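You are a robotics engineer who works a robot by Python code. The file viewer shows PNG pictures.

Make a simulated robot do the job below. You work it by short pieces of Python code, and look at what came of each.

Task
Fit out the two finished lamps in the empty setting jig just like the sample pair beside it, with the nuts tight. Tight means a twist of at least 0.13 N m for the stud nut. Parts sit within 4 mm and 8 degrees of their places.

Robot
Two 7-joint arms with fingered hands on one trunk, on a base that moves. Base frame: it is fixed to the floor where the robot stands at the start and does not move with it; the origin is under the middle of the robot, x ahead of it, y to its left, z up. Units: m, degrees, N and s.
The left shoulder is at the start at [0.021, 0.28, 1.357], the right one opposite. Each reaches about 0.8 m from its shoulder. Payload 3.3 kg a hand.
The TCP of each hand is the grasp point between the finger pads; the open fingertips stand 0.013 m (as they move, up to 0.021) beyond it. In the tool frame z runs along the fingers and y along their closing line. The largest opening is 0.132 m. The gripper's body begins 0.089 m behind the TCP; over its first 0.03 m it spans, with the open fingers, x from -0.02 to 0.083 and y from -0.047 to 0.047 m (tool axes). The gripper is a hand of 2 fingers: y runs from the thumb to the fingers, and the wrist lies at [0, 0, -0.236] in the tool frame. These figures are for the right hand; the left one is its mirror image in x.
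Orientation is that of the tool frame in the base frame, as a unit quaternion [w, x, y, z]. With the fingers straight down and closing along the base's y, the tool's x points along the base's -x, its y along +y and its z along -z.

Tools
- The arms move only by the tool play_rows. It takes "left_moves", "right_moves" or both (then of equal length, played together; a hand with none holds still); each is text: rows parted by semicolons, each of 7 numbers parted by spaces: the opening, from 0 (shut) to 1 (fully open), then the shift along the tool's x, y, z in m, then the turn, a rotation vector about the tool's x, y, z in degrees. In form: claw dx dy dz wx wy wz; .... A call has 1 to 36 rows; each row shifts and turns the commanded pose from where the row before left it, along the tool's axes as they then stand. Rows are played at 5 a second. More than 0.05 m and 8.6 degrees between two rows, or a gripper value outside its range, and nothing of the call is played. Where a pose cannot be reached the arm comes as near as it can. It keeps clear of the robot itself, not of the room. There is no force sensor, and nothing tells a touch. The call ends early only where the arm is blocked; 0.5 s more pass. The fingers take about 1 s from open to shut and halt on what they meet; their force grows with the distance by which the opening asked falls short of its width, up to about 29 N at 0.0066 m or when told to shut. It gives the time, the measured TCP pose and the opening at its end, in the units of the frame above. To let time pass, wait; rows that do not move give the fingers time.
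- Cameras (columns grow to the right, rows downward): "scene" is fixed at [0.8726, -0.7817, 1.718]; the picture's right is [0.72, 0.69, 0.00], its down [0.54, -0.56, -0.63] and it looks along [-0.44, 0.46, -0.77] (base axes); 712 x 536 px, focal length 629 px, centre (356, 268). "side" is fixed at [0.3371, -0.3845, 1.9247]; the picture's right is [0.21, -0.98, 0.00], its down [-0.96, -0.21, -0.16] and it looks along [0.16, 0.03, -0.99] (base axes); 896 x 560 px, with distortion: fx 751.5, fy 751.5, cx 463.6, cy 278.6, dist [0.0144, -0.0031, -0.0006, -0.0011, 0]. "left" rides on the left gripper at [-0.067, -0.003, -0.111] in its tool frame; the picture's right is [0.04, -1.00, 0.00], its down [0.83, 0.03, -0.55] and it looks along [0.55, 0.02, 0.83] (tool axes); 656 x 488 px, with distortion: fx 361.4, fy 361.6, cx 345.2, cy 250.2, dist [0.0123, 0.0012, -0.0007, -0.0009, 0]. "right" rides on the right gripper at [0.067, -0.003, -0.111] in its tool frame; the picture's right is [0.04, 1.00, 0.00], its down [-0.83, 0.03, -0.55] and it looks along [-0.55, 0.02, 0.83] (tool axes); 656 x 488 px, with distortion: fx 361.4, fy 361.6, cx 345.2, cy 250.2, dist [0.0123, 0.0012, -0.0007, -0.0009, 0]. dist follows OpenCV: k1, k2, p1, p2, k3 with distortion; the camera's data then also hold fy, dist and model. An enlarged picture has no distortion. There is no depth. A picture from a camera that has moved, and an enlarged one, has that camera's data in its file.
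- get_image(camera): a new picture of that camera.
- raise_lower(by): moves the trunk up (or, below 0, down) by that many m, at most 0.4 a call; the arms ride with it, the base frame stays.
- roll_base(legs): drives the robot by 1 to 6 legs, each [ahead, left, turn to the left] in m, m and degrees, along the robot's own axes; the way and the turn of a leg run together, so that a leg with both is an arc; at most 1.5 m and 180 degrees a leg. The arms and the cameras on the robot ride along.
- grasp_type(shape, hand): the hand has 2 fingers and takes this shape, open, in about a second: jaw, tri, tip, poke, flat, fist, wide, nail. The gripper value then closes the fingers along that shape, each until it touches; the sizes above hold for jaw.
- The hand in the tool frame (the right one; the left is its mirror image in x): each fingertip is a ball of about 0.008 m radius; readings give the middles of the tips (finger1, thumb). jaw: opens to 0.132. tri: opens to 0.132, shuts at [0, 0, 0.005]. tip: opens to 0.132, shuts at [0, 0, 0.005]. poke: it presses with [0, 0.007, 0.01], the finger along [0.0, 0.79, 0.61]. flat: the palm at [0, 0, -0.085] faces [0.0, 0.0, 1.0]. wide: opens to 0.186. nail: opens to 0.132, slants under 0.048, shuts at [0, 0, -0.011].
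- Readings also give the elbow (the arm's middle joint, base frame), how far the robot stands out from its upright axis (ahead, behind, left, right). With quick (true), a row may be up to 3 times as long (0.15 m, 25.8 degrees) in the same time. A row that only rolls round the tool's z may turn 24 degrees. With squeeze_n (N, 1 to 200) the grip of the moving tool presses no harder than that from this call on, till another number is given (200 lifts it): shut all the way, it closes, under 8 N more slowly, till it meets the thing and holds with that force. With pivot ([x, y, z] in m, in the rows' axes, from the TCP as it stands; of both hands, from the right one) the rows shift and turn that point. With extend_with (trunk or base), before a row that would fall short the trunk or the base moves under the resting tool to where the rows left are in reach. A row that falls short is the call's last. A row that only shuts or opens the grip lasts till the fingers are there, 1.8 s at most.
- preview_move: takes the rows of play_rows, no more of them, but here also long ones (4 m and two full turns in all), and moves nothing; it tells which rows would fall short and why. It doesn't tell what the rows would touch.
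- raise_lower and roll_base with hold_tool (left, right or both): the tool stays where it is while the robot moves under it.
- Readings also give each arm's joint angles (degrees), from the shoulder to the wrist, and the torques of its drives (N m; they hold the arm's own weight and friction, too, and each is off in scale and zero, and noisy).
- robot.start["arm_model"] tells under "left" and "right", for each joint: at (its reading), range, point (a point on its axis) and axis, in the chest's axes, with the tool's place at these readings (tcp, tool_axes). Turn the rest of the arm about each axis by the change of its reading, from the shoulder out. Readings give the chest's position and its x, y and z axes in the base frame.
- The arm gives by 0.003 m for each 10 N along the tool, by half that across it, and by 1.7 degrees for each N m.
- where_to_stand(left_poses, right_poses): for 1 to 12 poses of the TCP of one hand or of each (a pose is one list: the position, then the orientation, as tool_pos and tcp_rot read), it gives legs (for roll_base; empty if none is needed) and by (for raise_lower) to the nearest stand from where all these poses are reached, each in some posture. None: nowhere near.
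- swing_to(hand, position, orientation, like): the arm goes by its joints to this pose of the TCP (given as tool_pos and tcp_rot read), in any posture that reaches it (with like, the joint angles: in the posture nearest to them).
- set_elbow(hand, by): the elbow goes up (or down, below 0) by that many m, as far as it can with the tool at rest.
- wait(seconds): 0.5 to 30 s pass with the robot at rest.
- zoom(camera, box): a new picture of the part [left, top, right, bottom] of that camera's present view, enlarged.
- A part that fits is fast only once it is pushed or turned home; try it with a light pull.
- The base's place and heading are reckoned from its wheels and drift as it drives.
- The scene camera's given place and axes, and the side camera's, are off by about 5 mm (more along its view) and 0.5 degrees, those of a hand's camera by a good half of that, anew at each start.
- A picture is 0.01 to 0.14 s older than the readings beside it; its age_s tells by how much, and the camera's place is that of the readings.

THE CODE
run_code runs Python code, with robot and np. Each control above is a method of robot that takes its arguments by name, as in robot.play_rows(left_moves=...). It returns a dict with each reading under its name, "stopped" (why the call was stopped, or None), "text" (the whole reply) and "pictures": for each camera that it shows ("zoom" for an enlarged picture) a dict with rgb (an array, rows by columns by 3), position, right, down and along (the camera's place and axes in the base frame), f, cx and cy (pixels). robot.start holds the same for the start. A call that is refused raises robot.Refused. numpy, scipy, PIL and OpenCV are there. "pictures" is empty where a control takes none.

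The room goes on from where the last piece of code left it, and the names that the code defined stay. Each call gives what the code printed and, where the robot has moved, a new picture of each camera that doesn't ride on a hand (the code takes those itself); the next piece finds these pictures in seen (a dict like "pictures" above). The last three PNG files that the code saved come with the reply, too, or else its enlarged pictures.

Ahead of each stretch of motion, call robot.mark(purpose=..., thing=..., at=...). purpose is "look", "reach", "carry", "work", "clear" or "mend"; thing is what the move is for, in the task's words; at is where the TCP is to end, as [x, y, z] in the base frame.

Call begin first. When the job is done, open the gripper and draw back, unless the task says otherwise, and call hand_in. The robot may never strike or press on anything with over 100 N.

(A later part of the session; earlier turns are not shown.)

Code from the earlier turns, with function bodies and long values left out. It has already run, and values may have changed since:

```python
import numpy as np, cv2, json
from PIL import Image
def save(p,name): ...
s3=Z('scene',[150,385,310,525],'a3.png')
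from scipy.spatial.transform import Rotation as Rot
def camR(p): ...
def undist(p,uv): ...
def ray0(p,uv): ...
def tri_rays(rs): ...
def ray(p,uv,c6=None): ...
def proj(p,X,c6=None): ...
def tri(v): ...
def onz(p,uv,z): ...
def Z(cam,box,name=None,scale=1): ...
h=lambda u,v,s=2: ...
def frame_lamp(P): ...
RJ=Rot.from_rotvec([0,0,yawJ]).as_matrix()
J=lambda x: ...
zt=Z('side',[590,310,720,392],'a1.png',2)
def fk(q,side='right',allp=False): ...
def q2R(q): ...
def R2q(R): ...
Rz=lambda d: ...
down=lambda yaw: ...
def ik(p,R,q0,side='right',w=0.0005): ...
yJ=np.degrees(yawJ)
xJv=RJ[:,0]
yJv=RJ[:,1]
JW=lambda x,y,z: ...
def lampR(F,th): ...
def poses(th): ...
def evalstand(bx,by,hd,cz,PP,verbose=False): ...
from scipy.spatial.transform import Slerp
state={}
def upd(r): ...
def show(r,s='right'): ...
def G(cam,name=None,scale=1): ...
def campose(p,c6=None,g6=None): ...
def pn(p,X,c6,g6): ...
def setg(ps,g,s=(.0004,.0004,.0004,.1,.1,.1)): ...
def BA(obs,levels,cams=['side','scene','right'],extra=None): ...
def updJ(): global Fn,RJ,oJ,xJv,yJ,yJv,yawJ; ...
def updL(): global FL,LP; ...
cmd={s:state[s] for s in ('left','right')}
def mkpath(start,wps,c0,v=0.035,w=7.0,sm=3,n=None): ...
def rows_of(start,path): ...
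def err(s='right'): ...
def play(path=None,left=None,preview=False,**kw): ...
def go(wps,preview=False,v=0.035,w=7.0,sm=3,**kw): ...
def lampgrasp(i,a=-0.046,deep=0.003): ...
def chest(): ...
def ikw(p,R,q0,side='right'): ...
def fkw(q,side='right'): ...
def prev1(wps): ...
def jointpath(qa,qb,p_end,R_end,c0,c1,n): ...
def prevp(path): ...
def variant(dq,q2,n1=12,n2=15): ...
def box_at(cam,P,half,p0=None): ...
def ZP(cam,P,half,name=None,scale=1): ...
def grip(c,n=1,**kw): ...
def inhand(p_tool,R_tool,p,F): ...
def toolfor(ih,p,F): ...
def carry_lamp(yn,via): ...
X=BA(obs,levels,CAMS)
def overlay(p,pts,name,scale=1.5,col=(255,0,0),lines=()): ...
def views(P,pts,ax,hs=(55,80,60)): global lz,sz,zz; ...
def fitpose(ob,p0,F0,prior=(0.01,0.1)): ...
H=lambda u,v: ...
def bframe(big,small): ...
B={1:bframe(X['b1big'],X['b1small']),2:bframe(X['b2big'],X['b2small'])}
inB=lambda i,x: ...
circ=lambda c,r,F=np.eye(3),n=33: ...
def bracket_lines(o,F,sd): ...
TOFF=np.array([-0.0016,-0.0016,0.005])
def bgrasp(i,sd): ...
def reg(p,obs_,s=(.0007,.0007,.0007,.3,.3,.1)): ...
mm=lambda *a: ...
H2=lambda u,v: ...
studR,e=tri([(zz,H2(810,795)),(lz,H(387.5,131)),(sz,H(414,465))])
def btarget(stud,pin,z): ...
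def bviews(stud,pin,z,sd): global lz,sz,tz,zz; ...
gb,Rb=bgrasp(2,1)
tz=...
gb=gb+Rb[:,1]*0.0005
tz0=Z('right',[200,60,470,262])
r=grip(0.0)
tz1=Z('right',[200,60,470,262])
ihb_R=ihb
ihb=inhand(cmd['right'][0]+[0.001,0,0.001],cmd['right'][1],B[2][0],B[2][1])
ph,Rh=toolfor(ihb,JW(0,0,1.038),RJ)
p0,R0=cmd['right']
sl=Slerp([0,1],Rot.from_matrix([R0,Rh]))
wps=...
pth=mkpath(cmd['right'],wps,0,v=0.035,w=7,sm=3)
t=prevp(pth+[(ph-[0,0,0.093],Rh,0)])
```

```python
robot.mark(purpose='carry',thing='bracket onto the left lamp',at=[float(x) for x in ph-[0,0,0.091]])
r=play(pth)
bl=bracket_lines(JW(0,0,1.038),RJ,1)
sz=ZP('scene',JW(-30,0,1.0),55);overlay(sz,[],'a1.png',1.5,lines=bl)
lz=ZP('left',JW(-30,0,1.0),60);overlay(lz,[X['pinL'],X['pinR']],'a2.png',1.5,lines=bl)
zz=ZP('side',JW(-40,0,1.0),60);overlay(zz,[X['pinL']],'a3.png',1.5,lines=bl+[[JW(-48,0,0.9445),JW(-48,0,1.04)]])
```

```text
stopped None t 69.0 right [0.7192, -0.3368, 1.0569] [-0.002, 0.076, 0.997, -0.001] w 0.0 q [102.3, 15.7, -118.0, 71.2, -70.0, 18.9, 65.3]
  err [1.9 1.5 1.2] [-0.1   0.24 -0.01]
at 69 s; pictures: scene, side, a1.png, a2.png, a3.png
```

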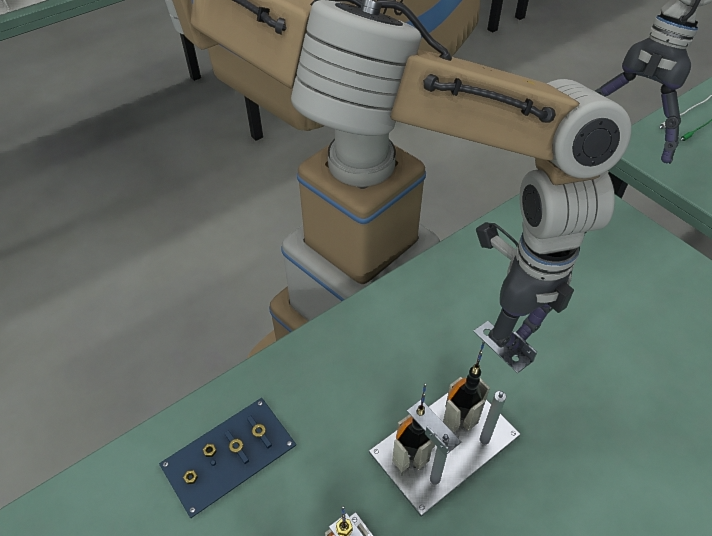

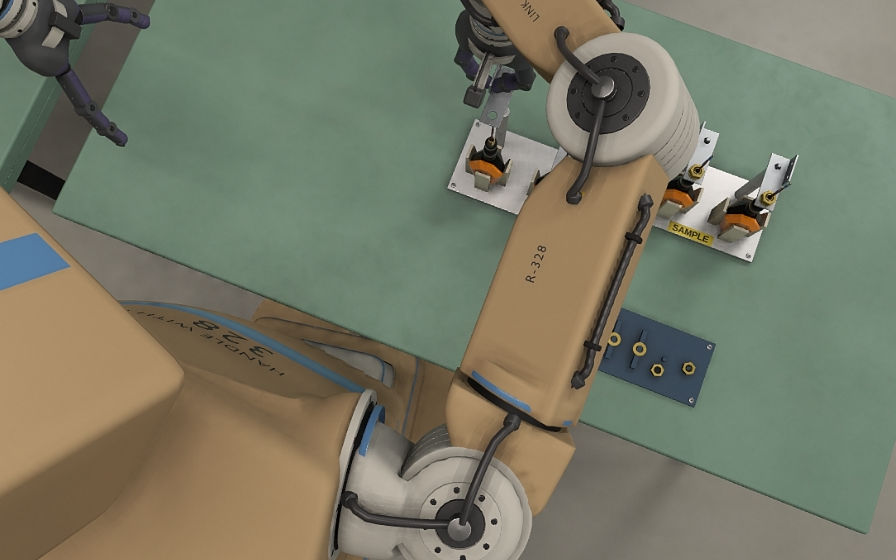

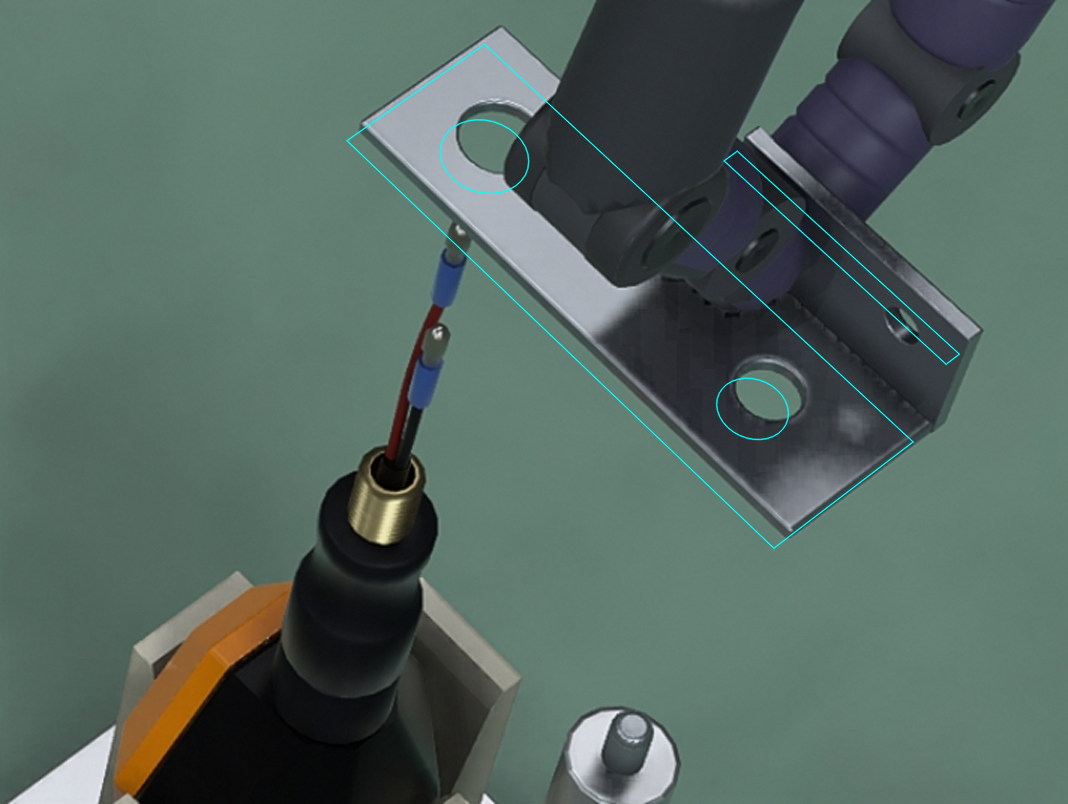

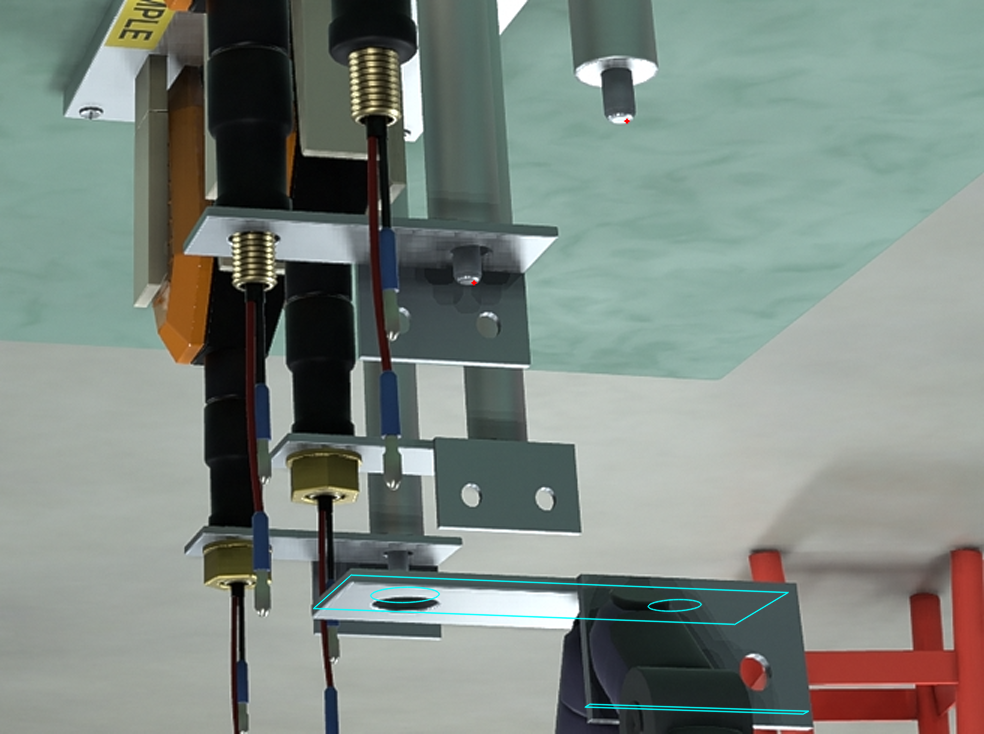

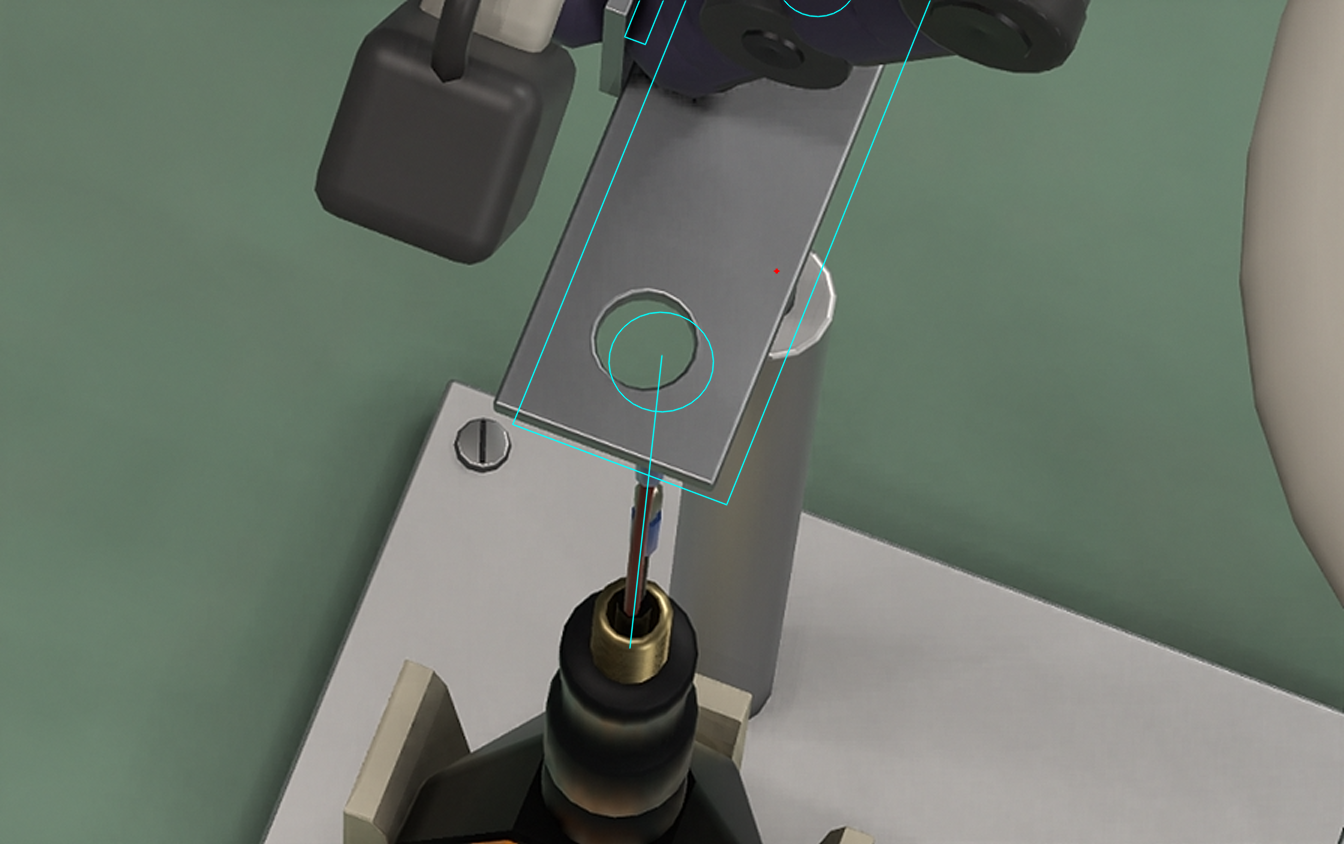

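```python
reg(lz,[(X['pinL'],H(620,118.5)),(X['pinR'],H(468.5,280))])
ob=[(zz,mm(-48,0,0),H(645,339.5)),(zz,mm(-60.5,12.4,0),H(498,402)),(zz,mm(-60.5,-12.4,0),H(711,482)),
(lz,mm(-48,0,0),H(406,603)),(lz,mm(15.8,15.1,18.7),H(811,724)),(lz,mm(-22,15.1,18.7),H(589,718)),
(sz,mm(0,0,0),H(770,388)),(sz,mm(15.8,15.1,18.7),H(982,329)),(sz,mm(-22,15.1,18.7),H(759,127)),(sz,mm(15.6,-12.4,0),H(790,528)),(sz,mm(-60.5,-12.4,0),H(364,122)),(sz,mm(-60.5,12.4,0),H(500,27))]
pb,Fb=fitpose(ob,JW(0,0,1.04),RJ)
print('small',J(pb),'big',J(pb+Fb@mm(-48,0,0)),'rot',np.degrees(RJ.T@Rot.from_matrix(Fb@RJ.T).as_rotvec()))
studL,e=tri([(zz,H(634,611)),(lz,H(376.5,117)),(sz,H(393,472))]);print('stud',J(studL),e)
tipL,e=tri([(lz,H(394,488)),(sz,H(460,227))]);print('tip',J(tipL),e)
ihb=inhand(*cmd['right'],pb,Fb)
if np.linalg.norm(J(studL)[:2]-[-48,0])<2:
    wps=[(*toolfor(ihb,*btarget(studL,X['pinL'],1.031)),0,0.005),(*toolfor(ihb,*btarget(studL,X['pinL'],0.975)),0,0.012),(*toolfor(ihb,*btarget(studL,X['pinL'],0.9625)),0,0.007)]
    r=go(wps,sm=2)
    def bviews(stud,pin,z,sd):
        global sz,lz,zz,tz
        bl=bracket_lines(*btarget(stud,pin,z),sd);P=(stud+pin)/2
        sz=ZP('scene',P,55);overlay(sz,[],'a1.png',1.5,lines=bl)
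        lz=ZP('left',P,55);overlay(lz,[X['pinL'],X['pinR']],'a2.png',1.5,lines=bl)
        zz=ZP('side',P,60);tz=Z('right',[200,60,400,210])
        a=overlay(zz,[],None,1,lines=bl);b=cv2.resize(tz['rgb'],None,fx=563/489,fy=563/489,interpolation=cv2.INTER_CUBIC)
        Image.fromarray(np.hstack([a,b[:563]])).save('a3.png')
    bviews(studL,X['pinL'],0.9625,1)
```

```text
reg left [ 0.2306  0.1504 -0.0035] [-0.0244 -0.1248  0.0456] res [ 0.3 -0.1 -0.3  0.1]
res [-0.   1.5  0.4  1.7 -0.7  0.  -0.4  3.7  0.6  0.5  1.8 -0.2  1.  -0.  -1.4  1.7 -2.   1.9  3.  -1.9  1.1 -0.4  0.3  0.3]
small [   0.4    2.3 1041.1] big [ -47.6    2.1 1041. ] rot [-0.6821 -0.1996  0.1868]
stud [-48.    0.1 956.6] [np.float64(0.0003723939027920055), np.float64(0.00024242923123658978), np.float64(0.0003018571591609431)]
tip [ -48.    -0.6 1021.2] [np.float64(0.0001645726625830957), np.float64(0.00016457266258305603)]
stopped None t 71.3 right [0.719, -0.3412, 0.9788] [-0.001, 0.082, 0.997, 0.006] w 0.0 q [92.0, 14.6, -119.9, 65.0, -63.0, 14.0, 63.1]
  err [ 2.3 -0.5  1.5] [-0.01 -0.03 -0.14]
at 71 s; pictures: scene, side, a1.png, a2.png, a3.png
```

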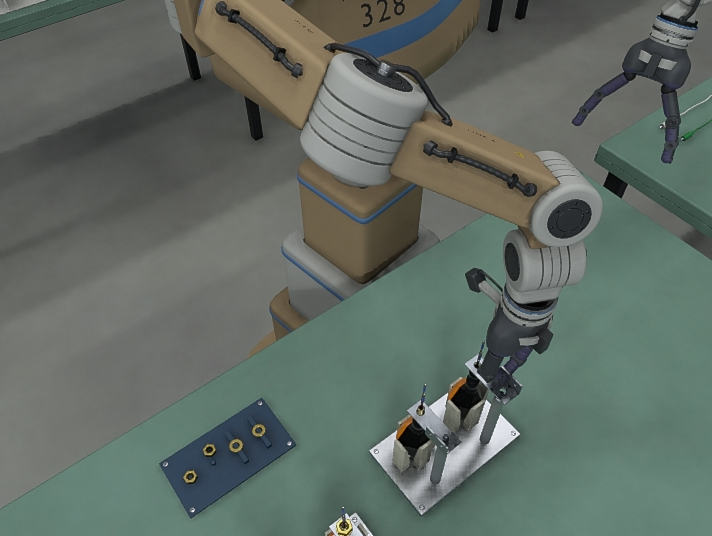

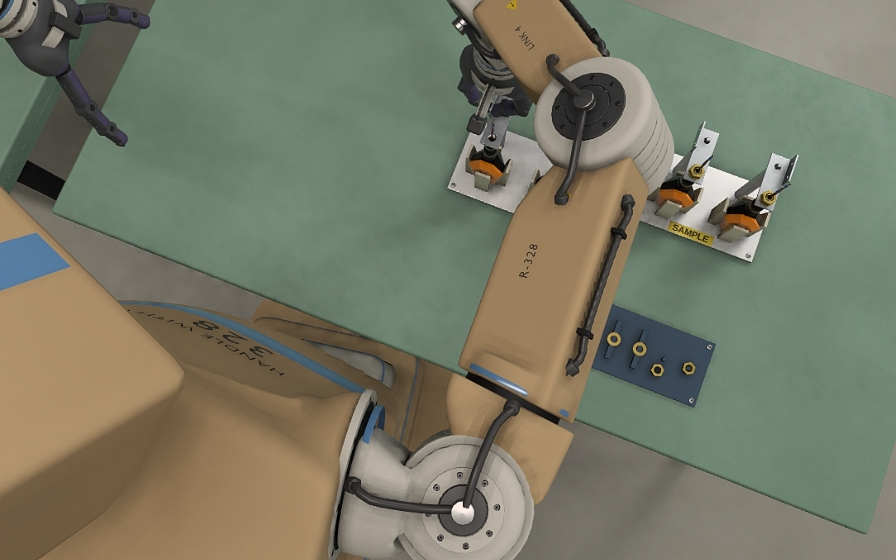

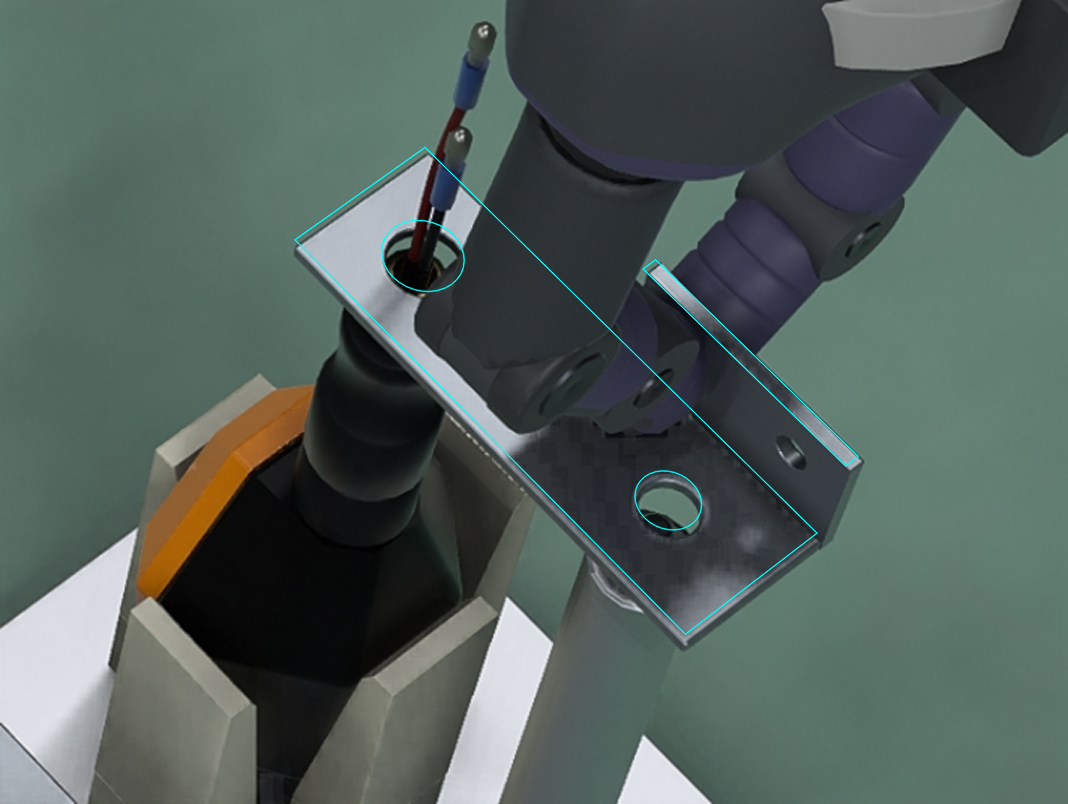

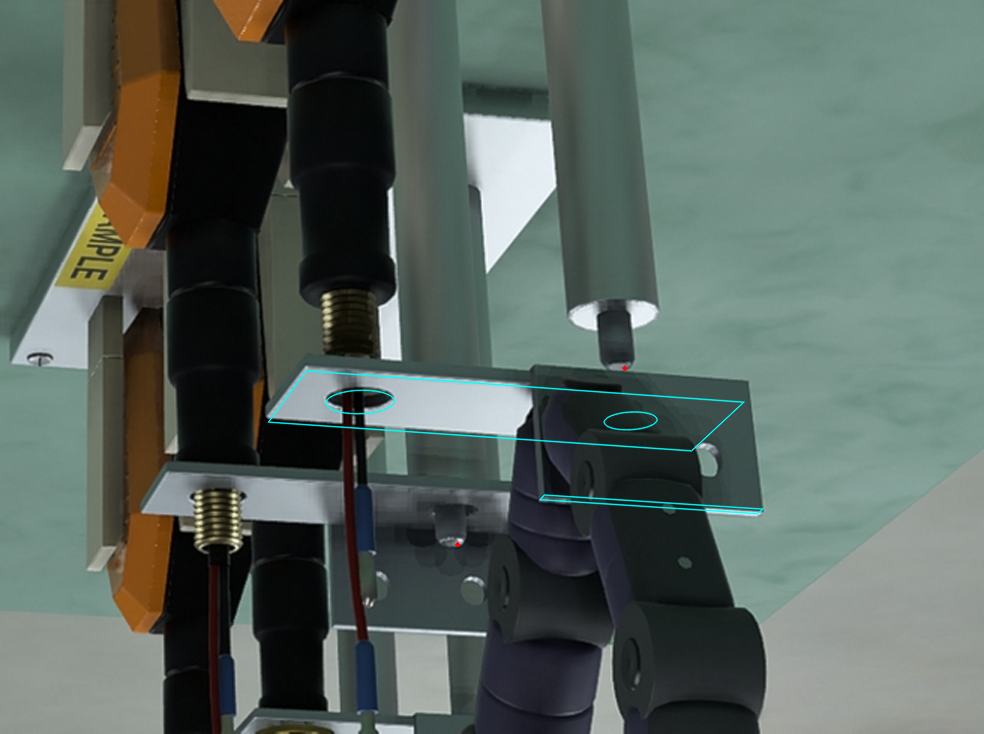

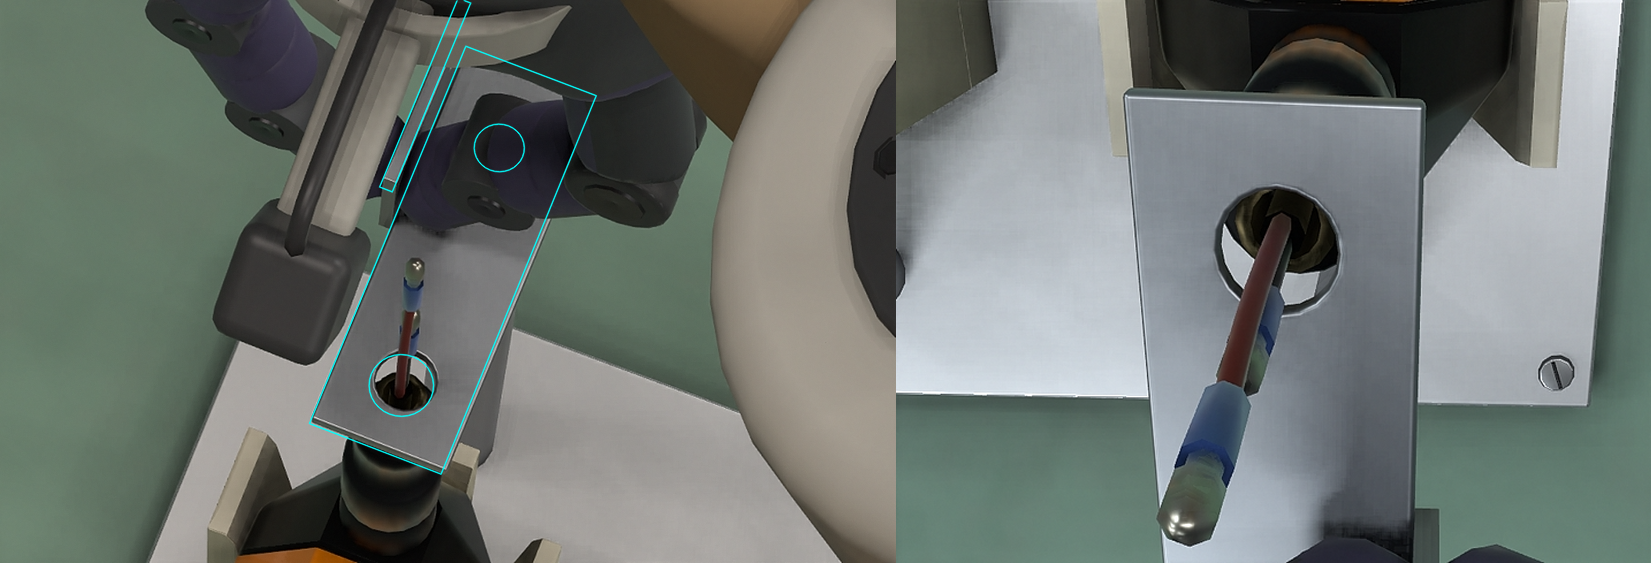

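```python
p0,R0=cmd['right'];d=-xJv*0.001+yJv*0.0003
r=go([(p0+d-[0,0,0.001],R0,0,0.0015),(p0+d-[0,0,0.0155],R0,0,0.004)],sm=1)
print(r['right_joint torques'])
bviews(studL,X['pinL'],0.947,1)
```

```text
stopped None t 72.8 right [0.7162, -0.34, 0.9626] [-0.001, 0.081, 0.997, 0.006] w 0.0 q [89.9, 14.2, -120.2, 63.6, -61.6, 13.1, 62.7]
  err [0.5 0.2 0.8] [-0.01 -0.03 -0.03]
[15.05, -0.69, 3.43, -0.23, -0.24, -0.09, 0.1]
at 73 s; pictures: scene, side, a1.png, a2.png, a3.png
```

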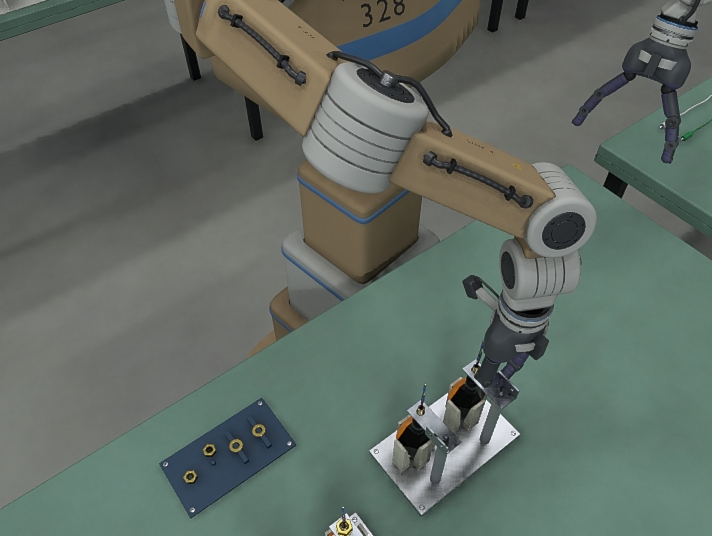

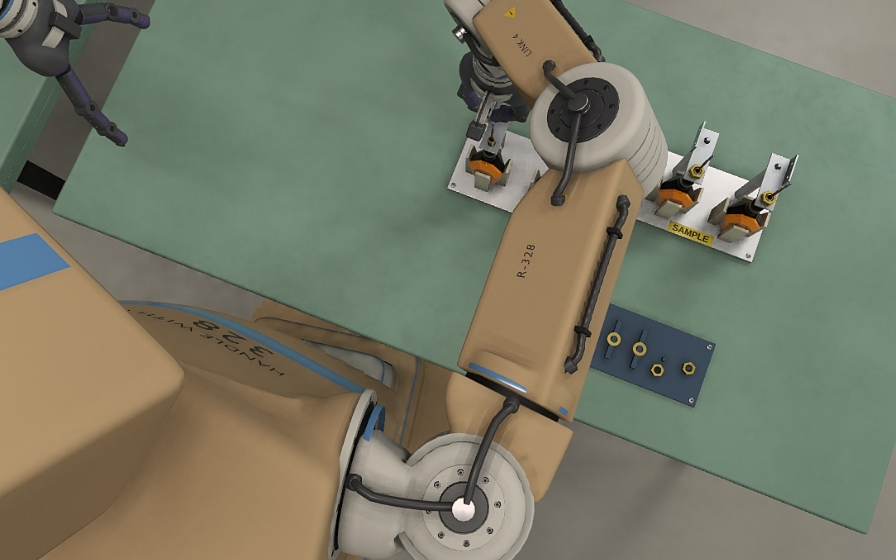

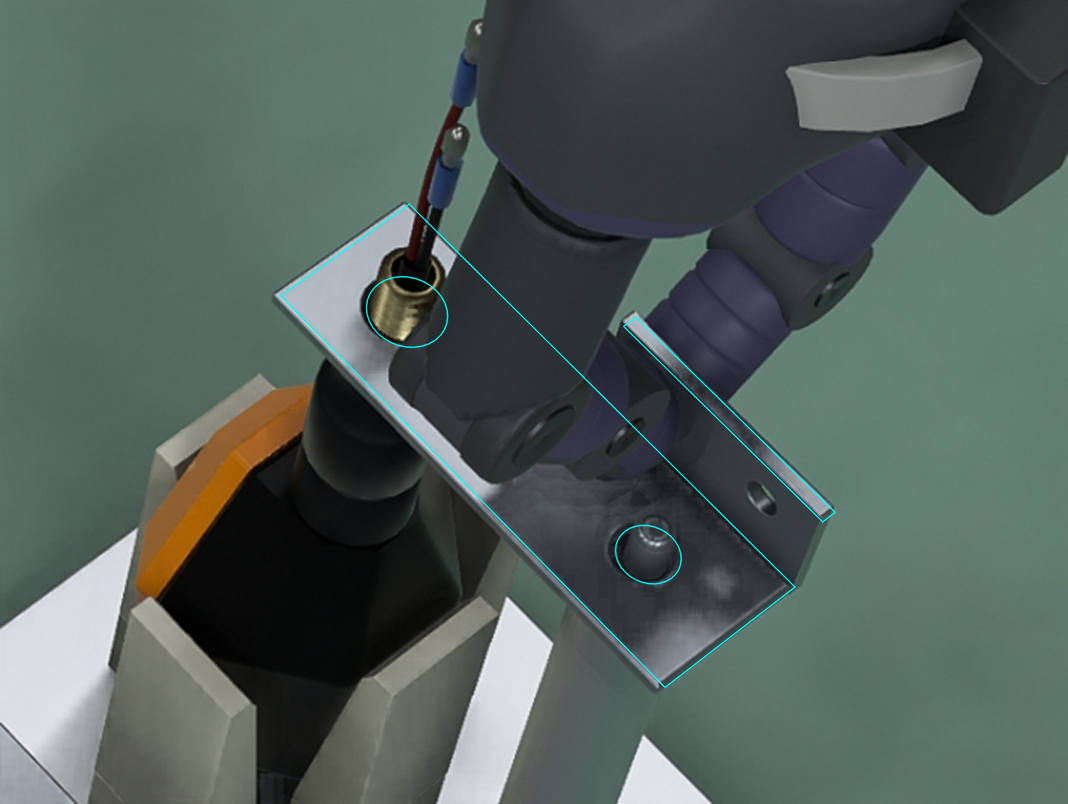

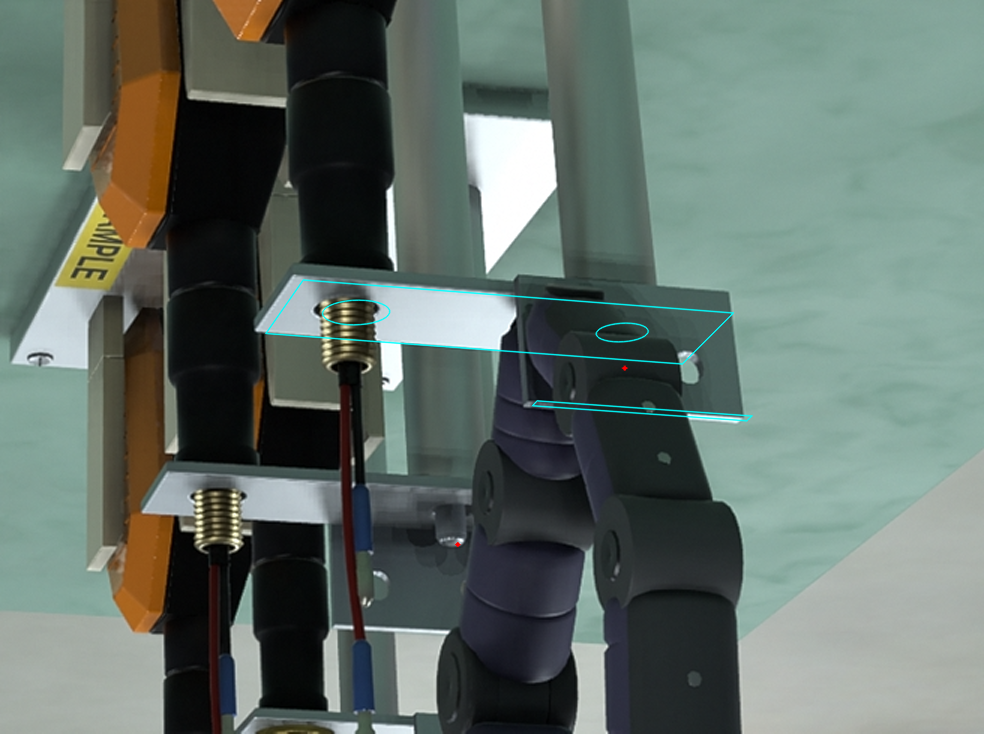

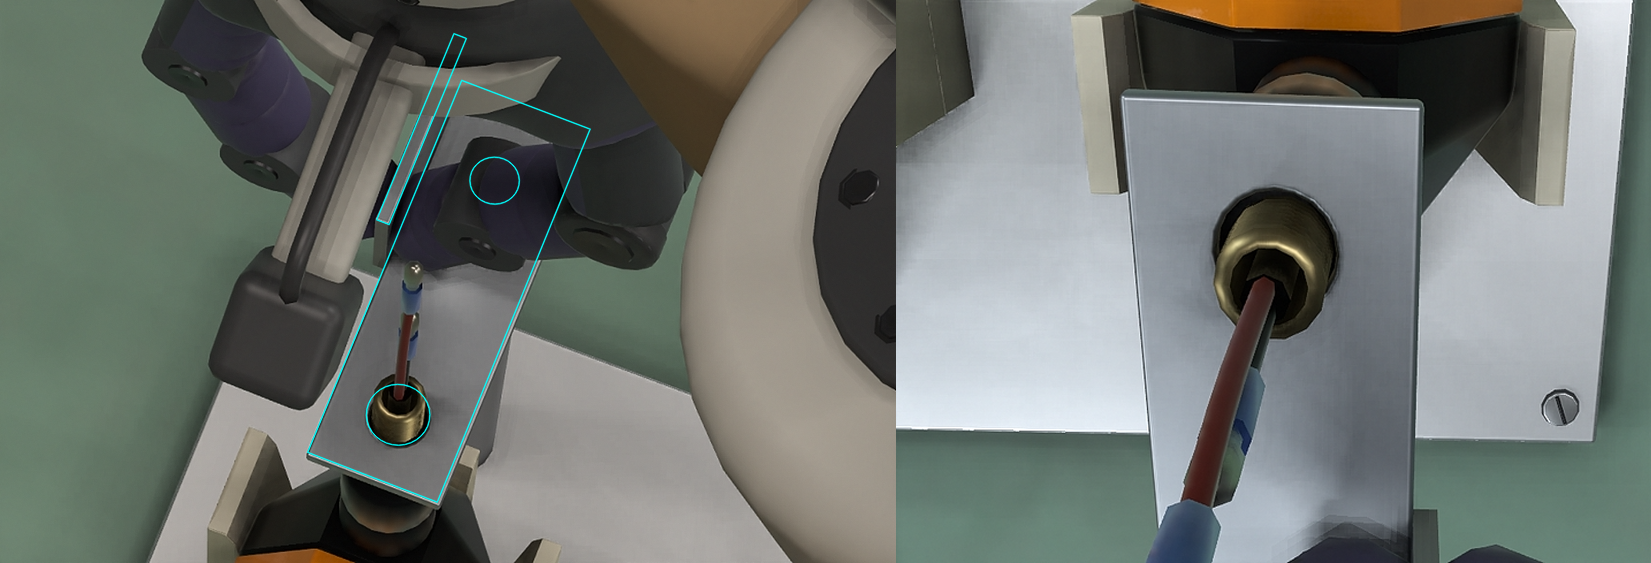

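```python
def tcam(p):
    q={k:v for k,v in p.items() if k not in('_R','g')}
    q['position']=np.array([0.067,-0.003,-0.111]);q['right']=np.array([0.0402,0.9992,0.0]);q['down']=np.array([-0.8336,0.0337,-0.5514]);q['along']=np.array([-0.551,0.022,0.8343]);return q
tq=tcam(tz0);o,d=ray(tq,H(495,604));PC=o+d*(0.1325/(d@campose(tq)[1][2]));print('pinch centre',PC)
Rw=down(yJ+30)
gw=np.array([*X['w1'][:2],0.8108])-Rw@PC-np.array([0.001,0,0.001])
p0,R0=cmd['right'];sl=Slerp([0,1],Rot.from_matrix([R0,Rw]))
wps=[(p0+[0,0,0.095],R0,0.14,0.025),(JW(-110,-10,1.05),sl(0.2).as_matrix(),0.16),(gw+[0.015,0.03,0.10],sl(0.9).as_matrix(),0.2),(gw+[0,0,0.05],Rw,0.19,0.03),(gw+[0,0,0.018],Rw,0.19,0.02)]
pth=mkpath(cmd['right'],wps,0.12,v=0.04,w=7.5,sm=3)
for p,R,c in pth[:12]: print(J(p))
t=prevp(pth+[(gw,Rw,0.15)]);print(len(pth),t,gw)
if t.startswith('every'):
    robot.mark(purpose='clear',thing='left bracket',at=[float(x) for x in p0+[0,0,0.095]])
    r=grip(0.12)
    robot.mark(purpose='reach',thing='first washer',at=[float(x) for x in gw])
    r=play(pth)
    TB=[240,130,430,272]
    tz=Z('right',TB);tq=tcam(tz);overlay(tq,[PC],'a1.png',1.5,lines=[circ(PC+[0,0,0.018],0.0101),circ(PC+[0,0,0.018],0.0054)])
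    sz=ZP('scene',X['w1'],55);overlay(sz,[X['w1'],X['w2']],'a2.png',1.5)
    lz=ZP('left',X['w1'],55);overlay(lz,[X['w1'],X['w2']],'a3.png',1.5)
```

```text
pinch centre [ 0.0009 -0.0009  0.0039]
[-17.8  13.3 967. ]
[-17.8  13.3 981.2]
[ -17.8   13.3 1003.7]
[ -17.9   13.3 1027.6]
[ -26.3   11.2 1045.5]
[ -48.8    5.5 1053.2]
[ -82.2   -4.9 1050.8]
[-109.4  -23.2 1041.3]
[-127.6  -49.6 1025.7]
[-141.1  -80.2 1007. ]
[-154.6 -110.8  988.3]
[-168.2 -141.3  969.6]
20 every row is in reach [ 0.4749 -0.5845  0.8137]
stopped None t 74.1 right [0.7161, -0.34, 0.9625] [-0.001, 0.082, 0.997, 0.006] w 0.0199 q [89.9, 14.2, -120.2, 63.7, -61.6, 13.1, 62.7]
  err [0.4 0.2 0.7] [-0.01 -0.03 -0.14]
stopped None t 79.2 right [0.4767, -0.5842, 0.8331] [-0.003, -0.188, 0.982, 0.0] w 0.0269 q [72.7, 68.8, -128.7, 100.5, -36.2, -14.8, 5.5]
  err [1.8 0.3 1.4] [-0.06  0.34  0.38]
at 79 s; pictures: scene, side, a1.png, a2.png, a3.png
```

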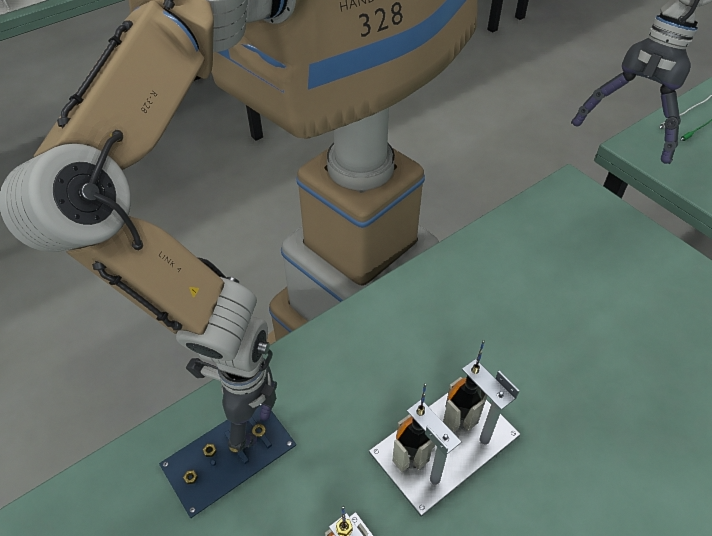

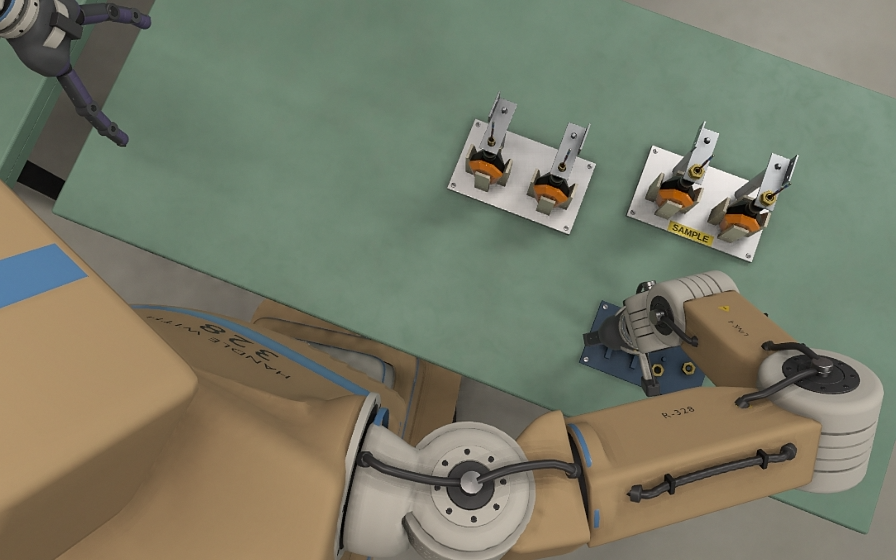

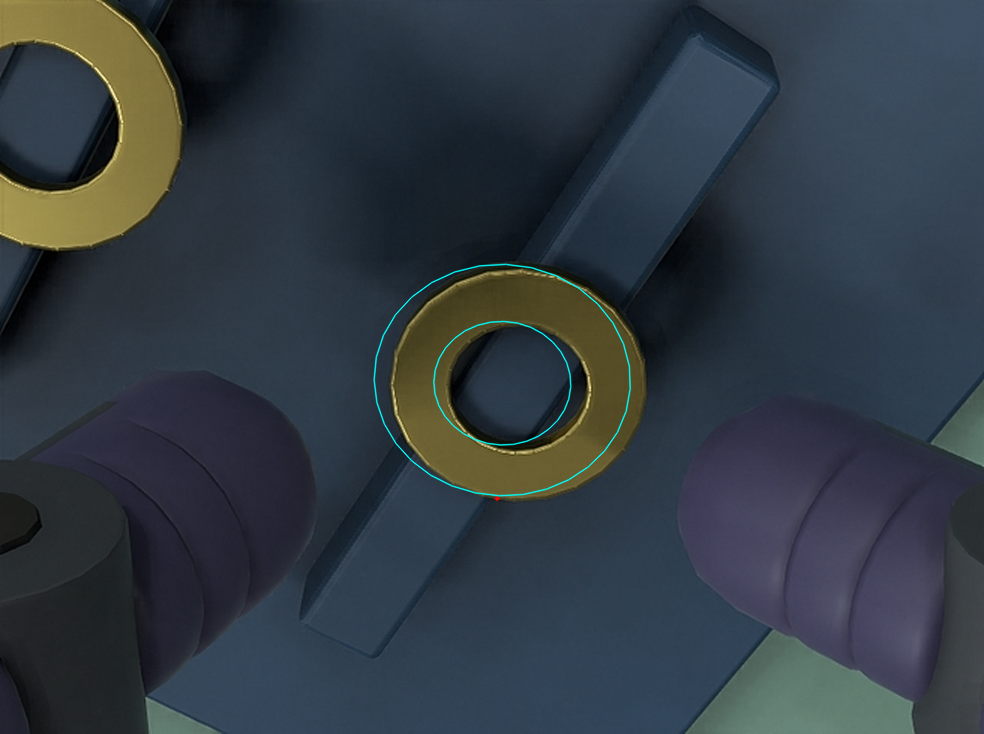

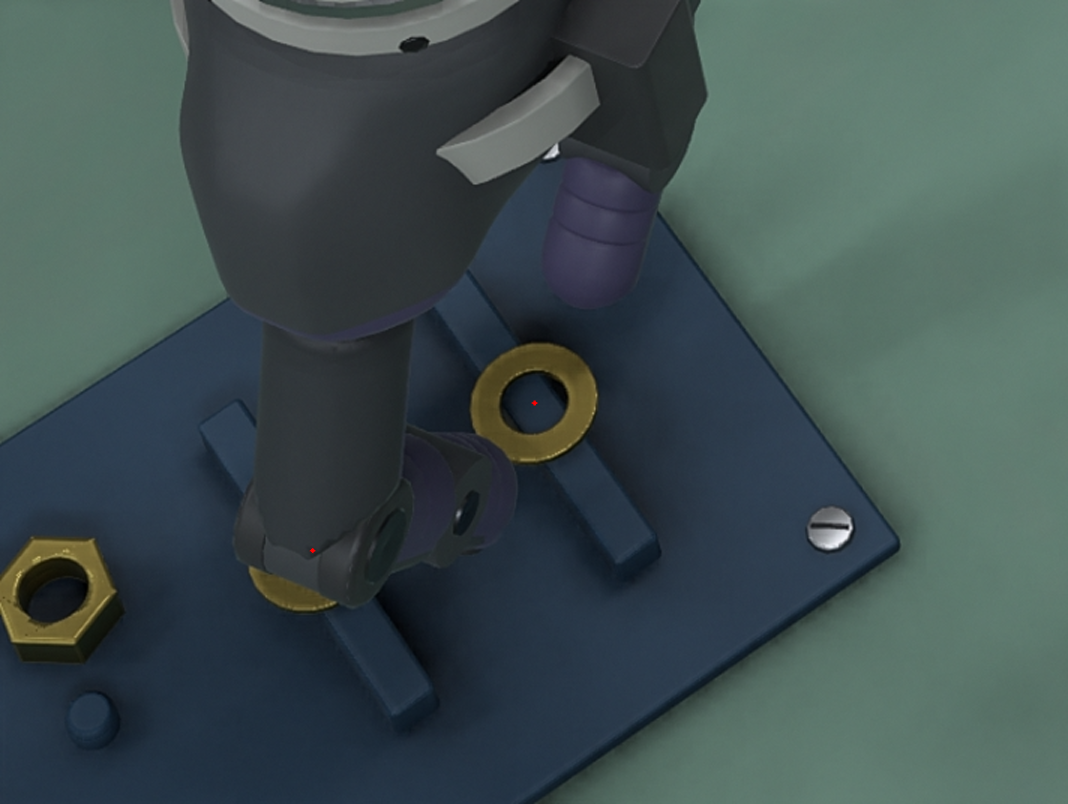

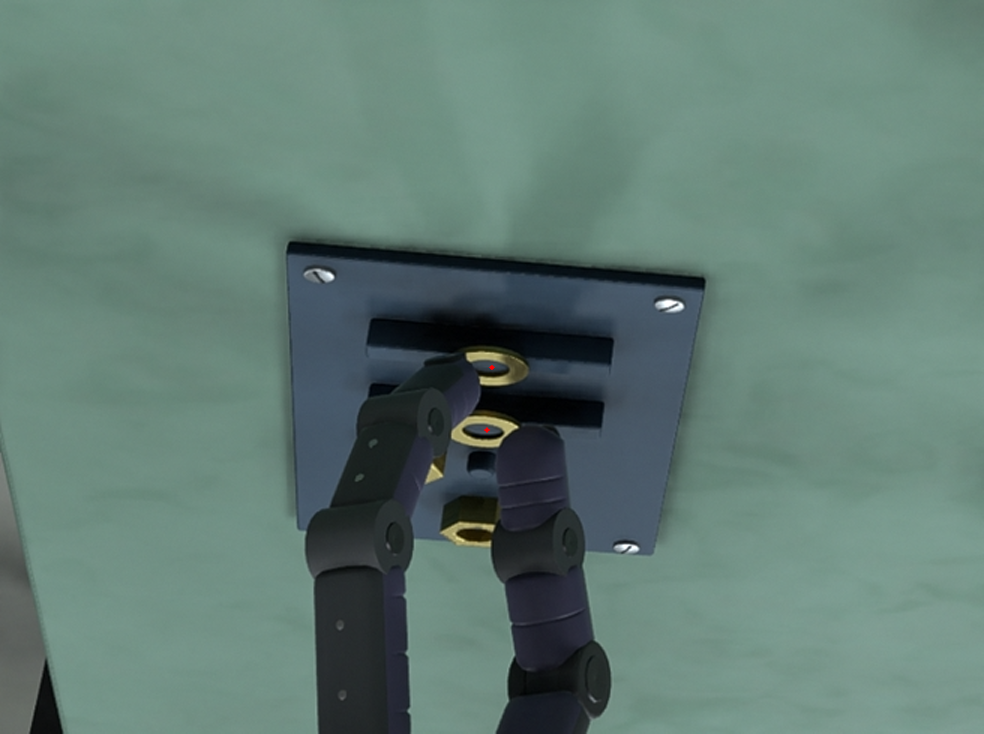

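```python
reg(lz,[(X['tNL'],H(319,275)),(X['tFL'],H(669,305)),(X['tFR'],H(626,548))])
a,e1=tri([(sz,H(592,260)),(lz,H(445,393))]);b,e2=tri([(sz,H(468,487)),(lz,H(533,463))])
print(a,e1,b,e2,np.linalg.norm(a-b),'mid-washer',(a+b)/2-X['w1'],Rw.T@((a+b)/2-X['w1']),r['right_fingertips'])
o,d=ray(tq,H(518.5,389));print('washer in tool',o+d*((PC[2]+0.018-o[2])/d[2])-PC)
print('tray top',tri([(zt,H2(1728,468)),(s3,(205,508))]), tri([(sz,H(899,544)),(lz,H(703,290))]))
```

```text
reg left [ 0.0316 -0.0507  0.174 ] [0.0264 0.0403 0.0803] res [-0.3  0.1  0.3  0.2  0.  -0.3]
[ 0.4697 -0.567   0.8263] [np.float64(0.0004387589757797488), np.float64(0.00043875897577975824)] [ 0.4863 -0.6053  0.8282] [np.float64(0.00015238443999709592), np.float64(0.00015238443999705313)] 0.04178412680064072 mid-washer [ 0.0027 -0.0005  0.0159] [-0.0023 -0.0014 -0.0159] [[-0.0003, 0.0207, 0.0049], [-0.0001, -0.0213, 0.0035]]
washer in tool [-0.0004  0.0013  0.018 ]
tray top (array([ 0.5026, -0.7361,  0.8016]), [np.float64(0.00013976211358386666), np.float64(0.00013976211358404707)]) (array([ 0.5298, -0.5592,  0.8015]), [np.float64(0.0003045784542660038), np.float64(0.00030457845426601744)])
at 79 s; pictures: none, as the robot has not moved
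```

```python
p0,R0=cmd['right'];d=R0@np.array([0.001,0.0013,0])
r=go([(p0+d-[0,0,0.006],R0,0.19,0.006),(p0+d-[0,0,0.0168],R0,0.19,0.005)],sm=2)
print(r['right_joint torques'])
def pickviews(P,rad=0.01):
    global tz,tq,sz,lz
    tz=Z('right',TB);tq=tcam(tz);overlay(tq,[PC],'a1.png',1.5,lines=[circ(PC,rad),circ(PC,0.0054)])
    sz=ZP('scene',P,55);overlay(sz,[P],'a2.png',1.5)
    lz=ZP('left',P,55);overlay(lz,[P],'a3.png',1.5)
pickviews(X['w1'])
```

```text
stopped None t 80.4 right [0.4754, -0.584, 0.8175] [-0.002, -0.188, 0.982, 0.0] w 0.0274 q [65.9, 68.0, -122.8, 97.7, -35.4, -15.2, 3.7]
  err [ 1.9 -0.4  2.6] [-0.04  0.23  0.38]
[4.84, 2.77, 1.82, 1.75, -0.18, 0.1, 0.08]
at 80 s; pictures: scene, side, a1.png, a2.png, a3.png
```

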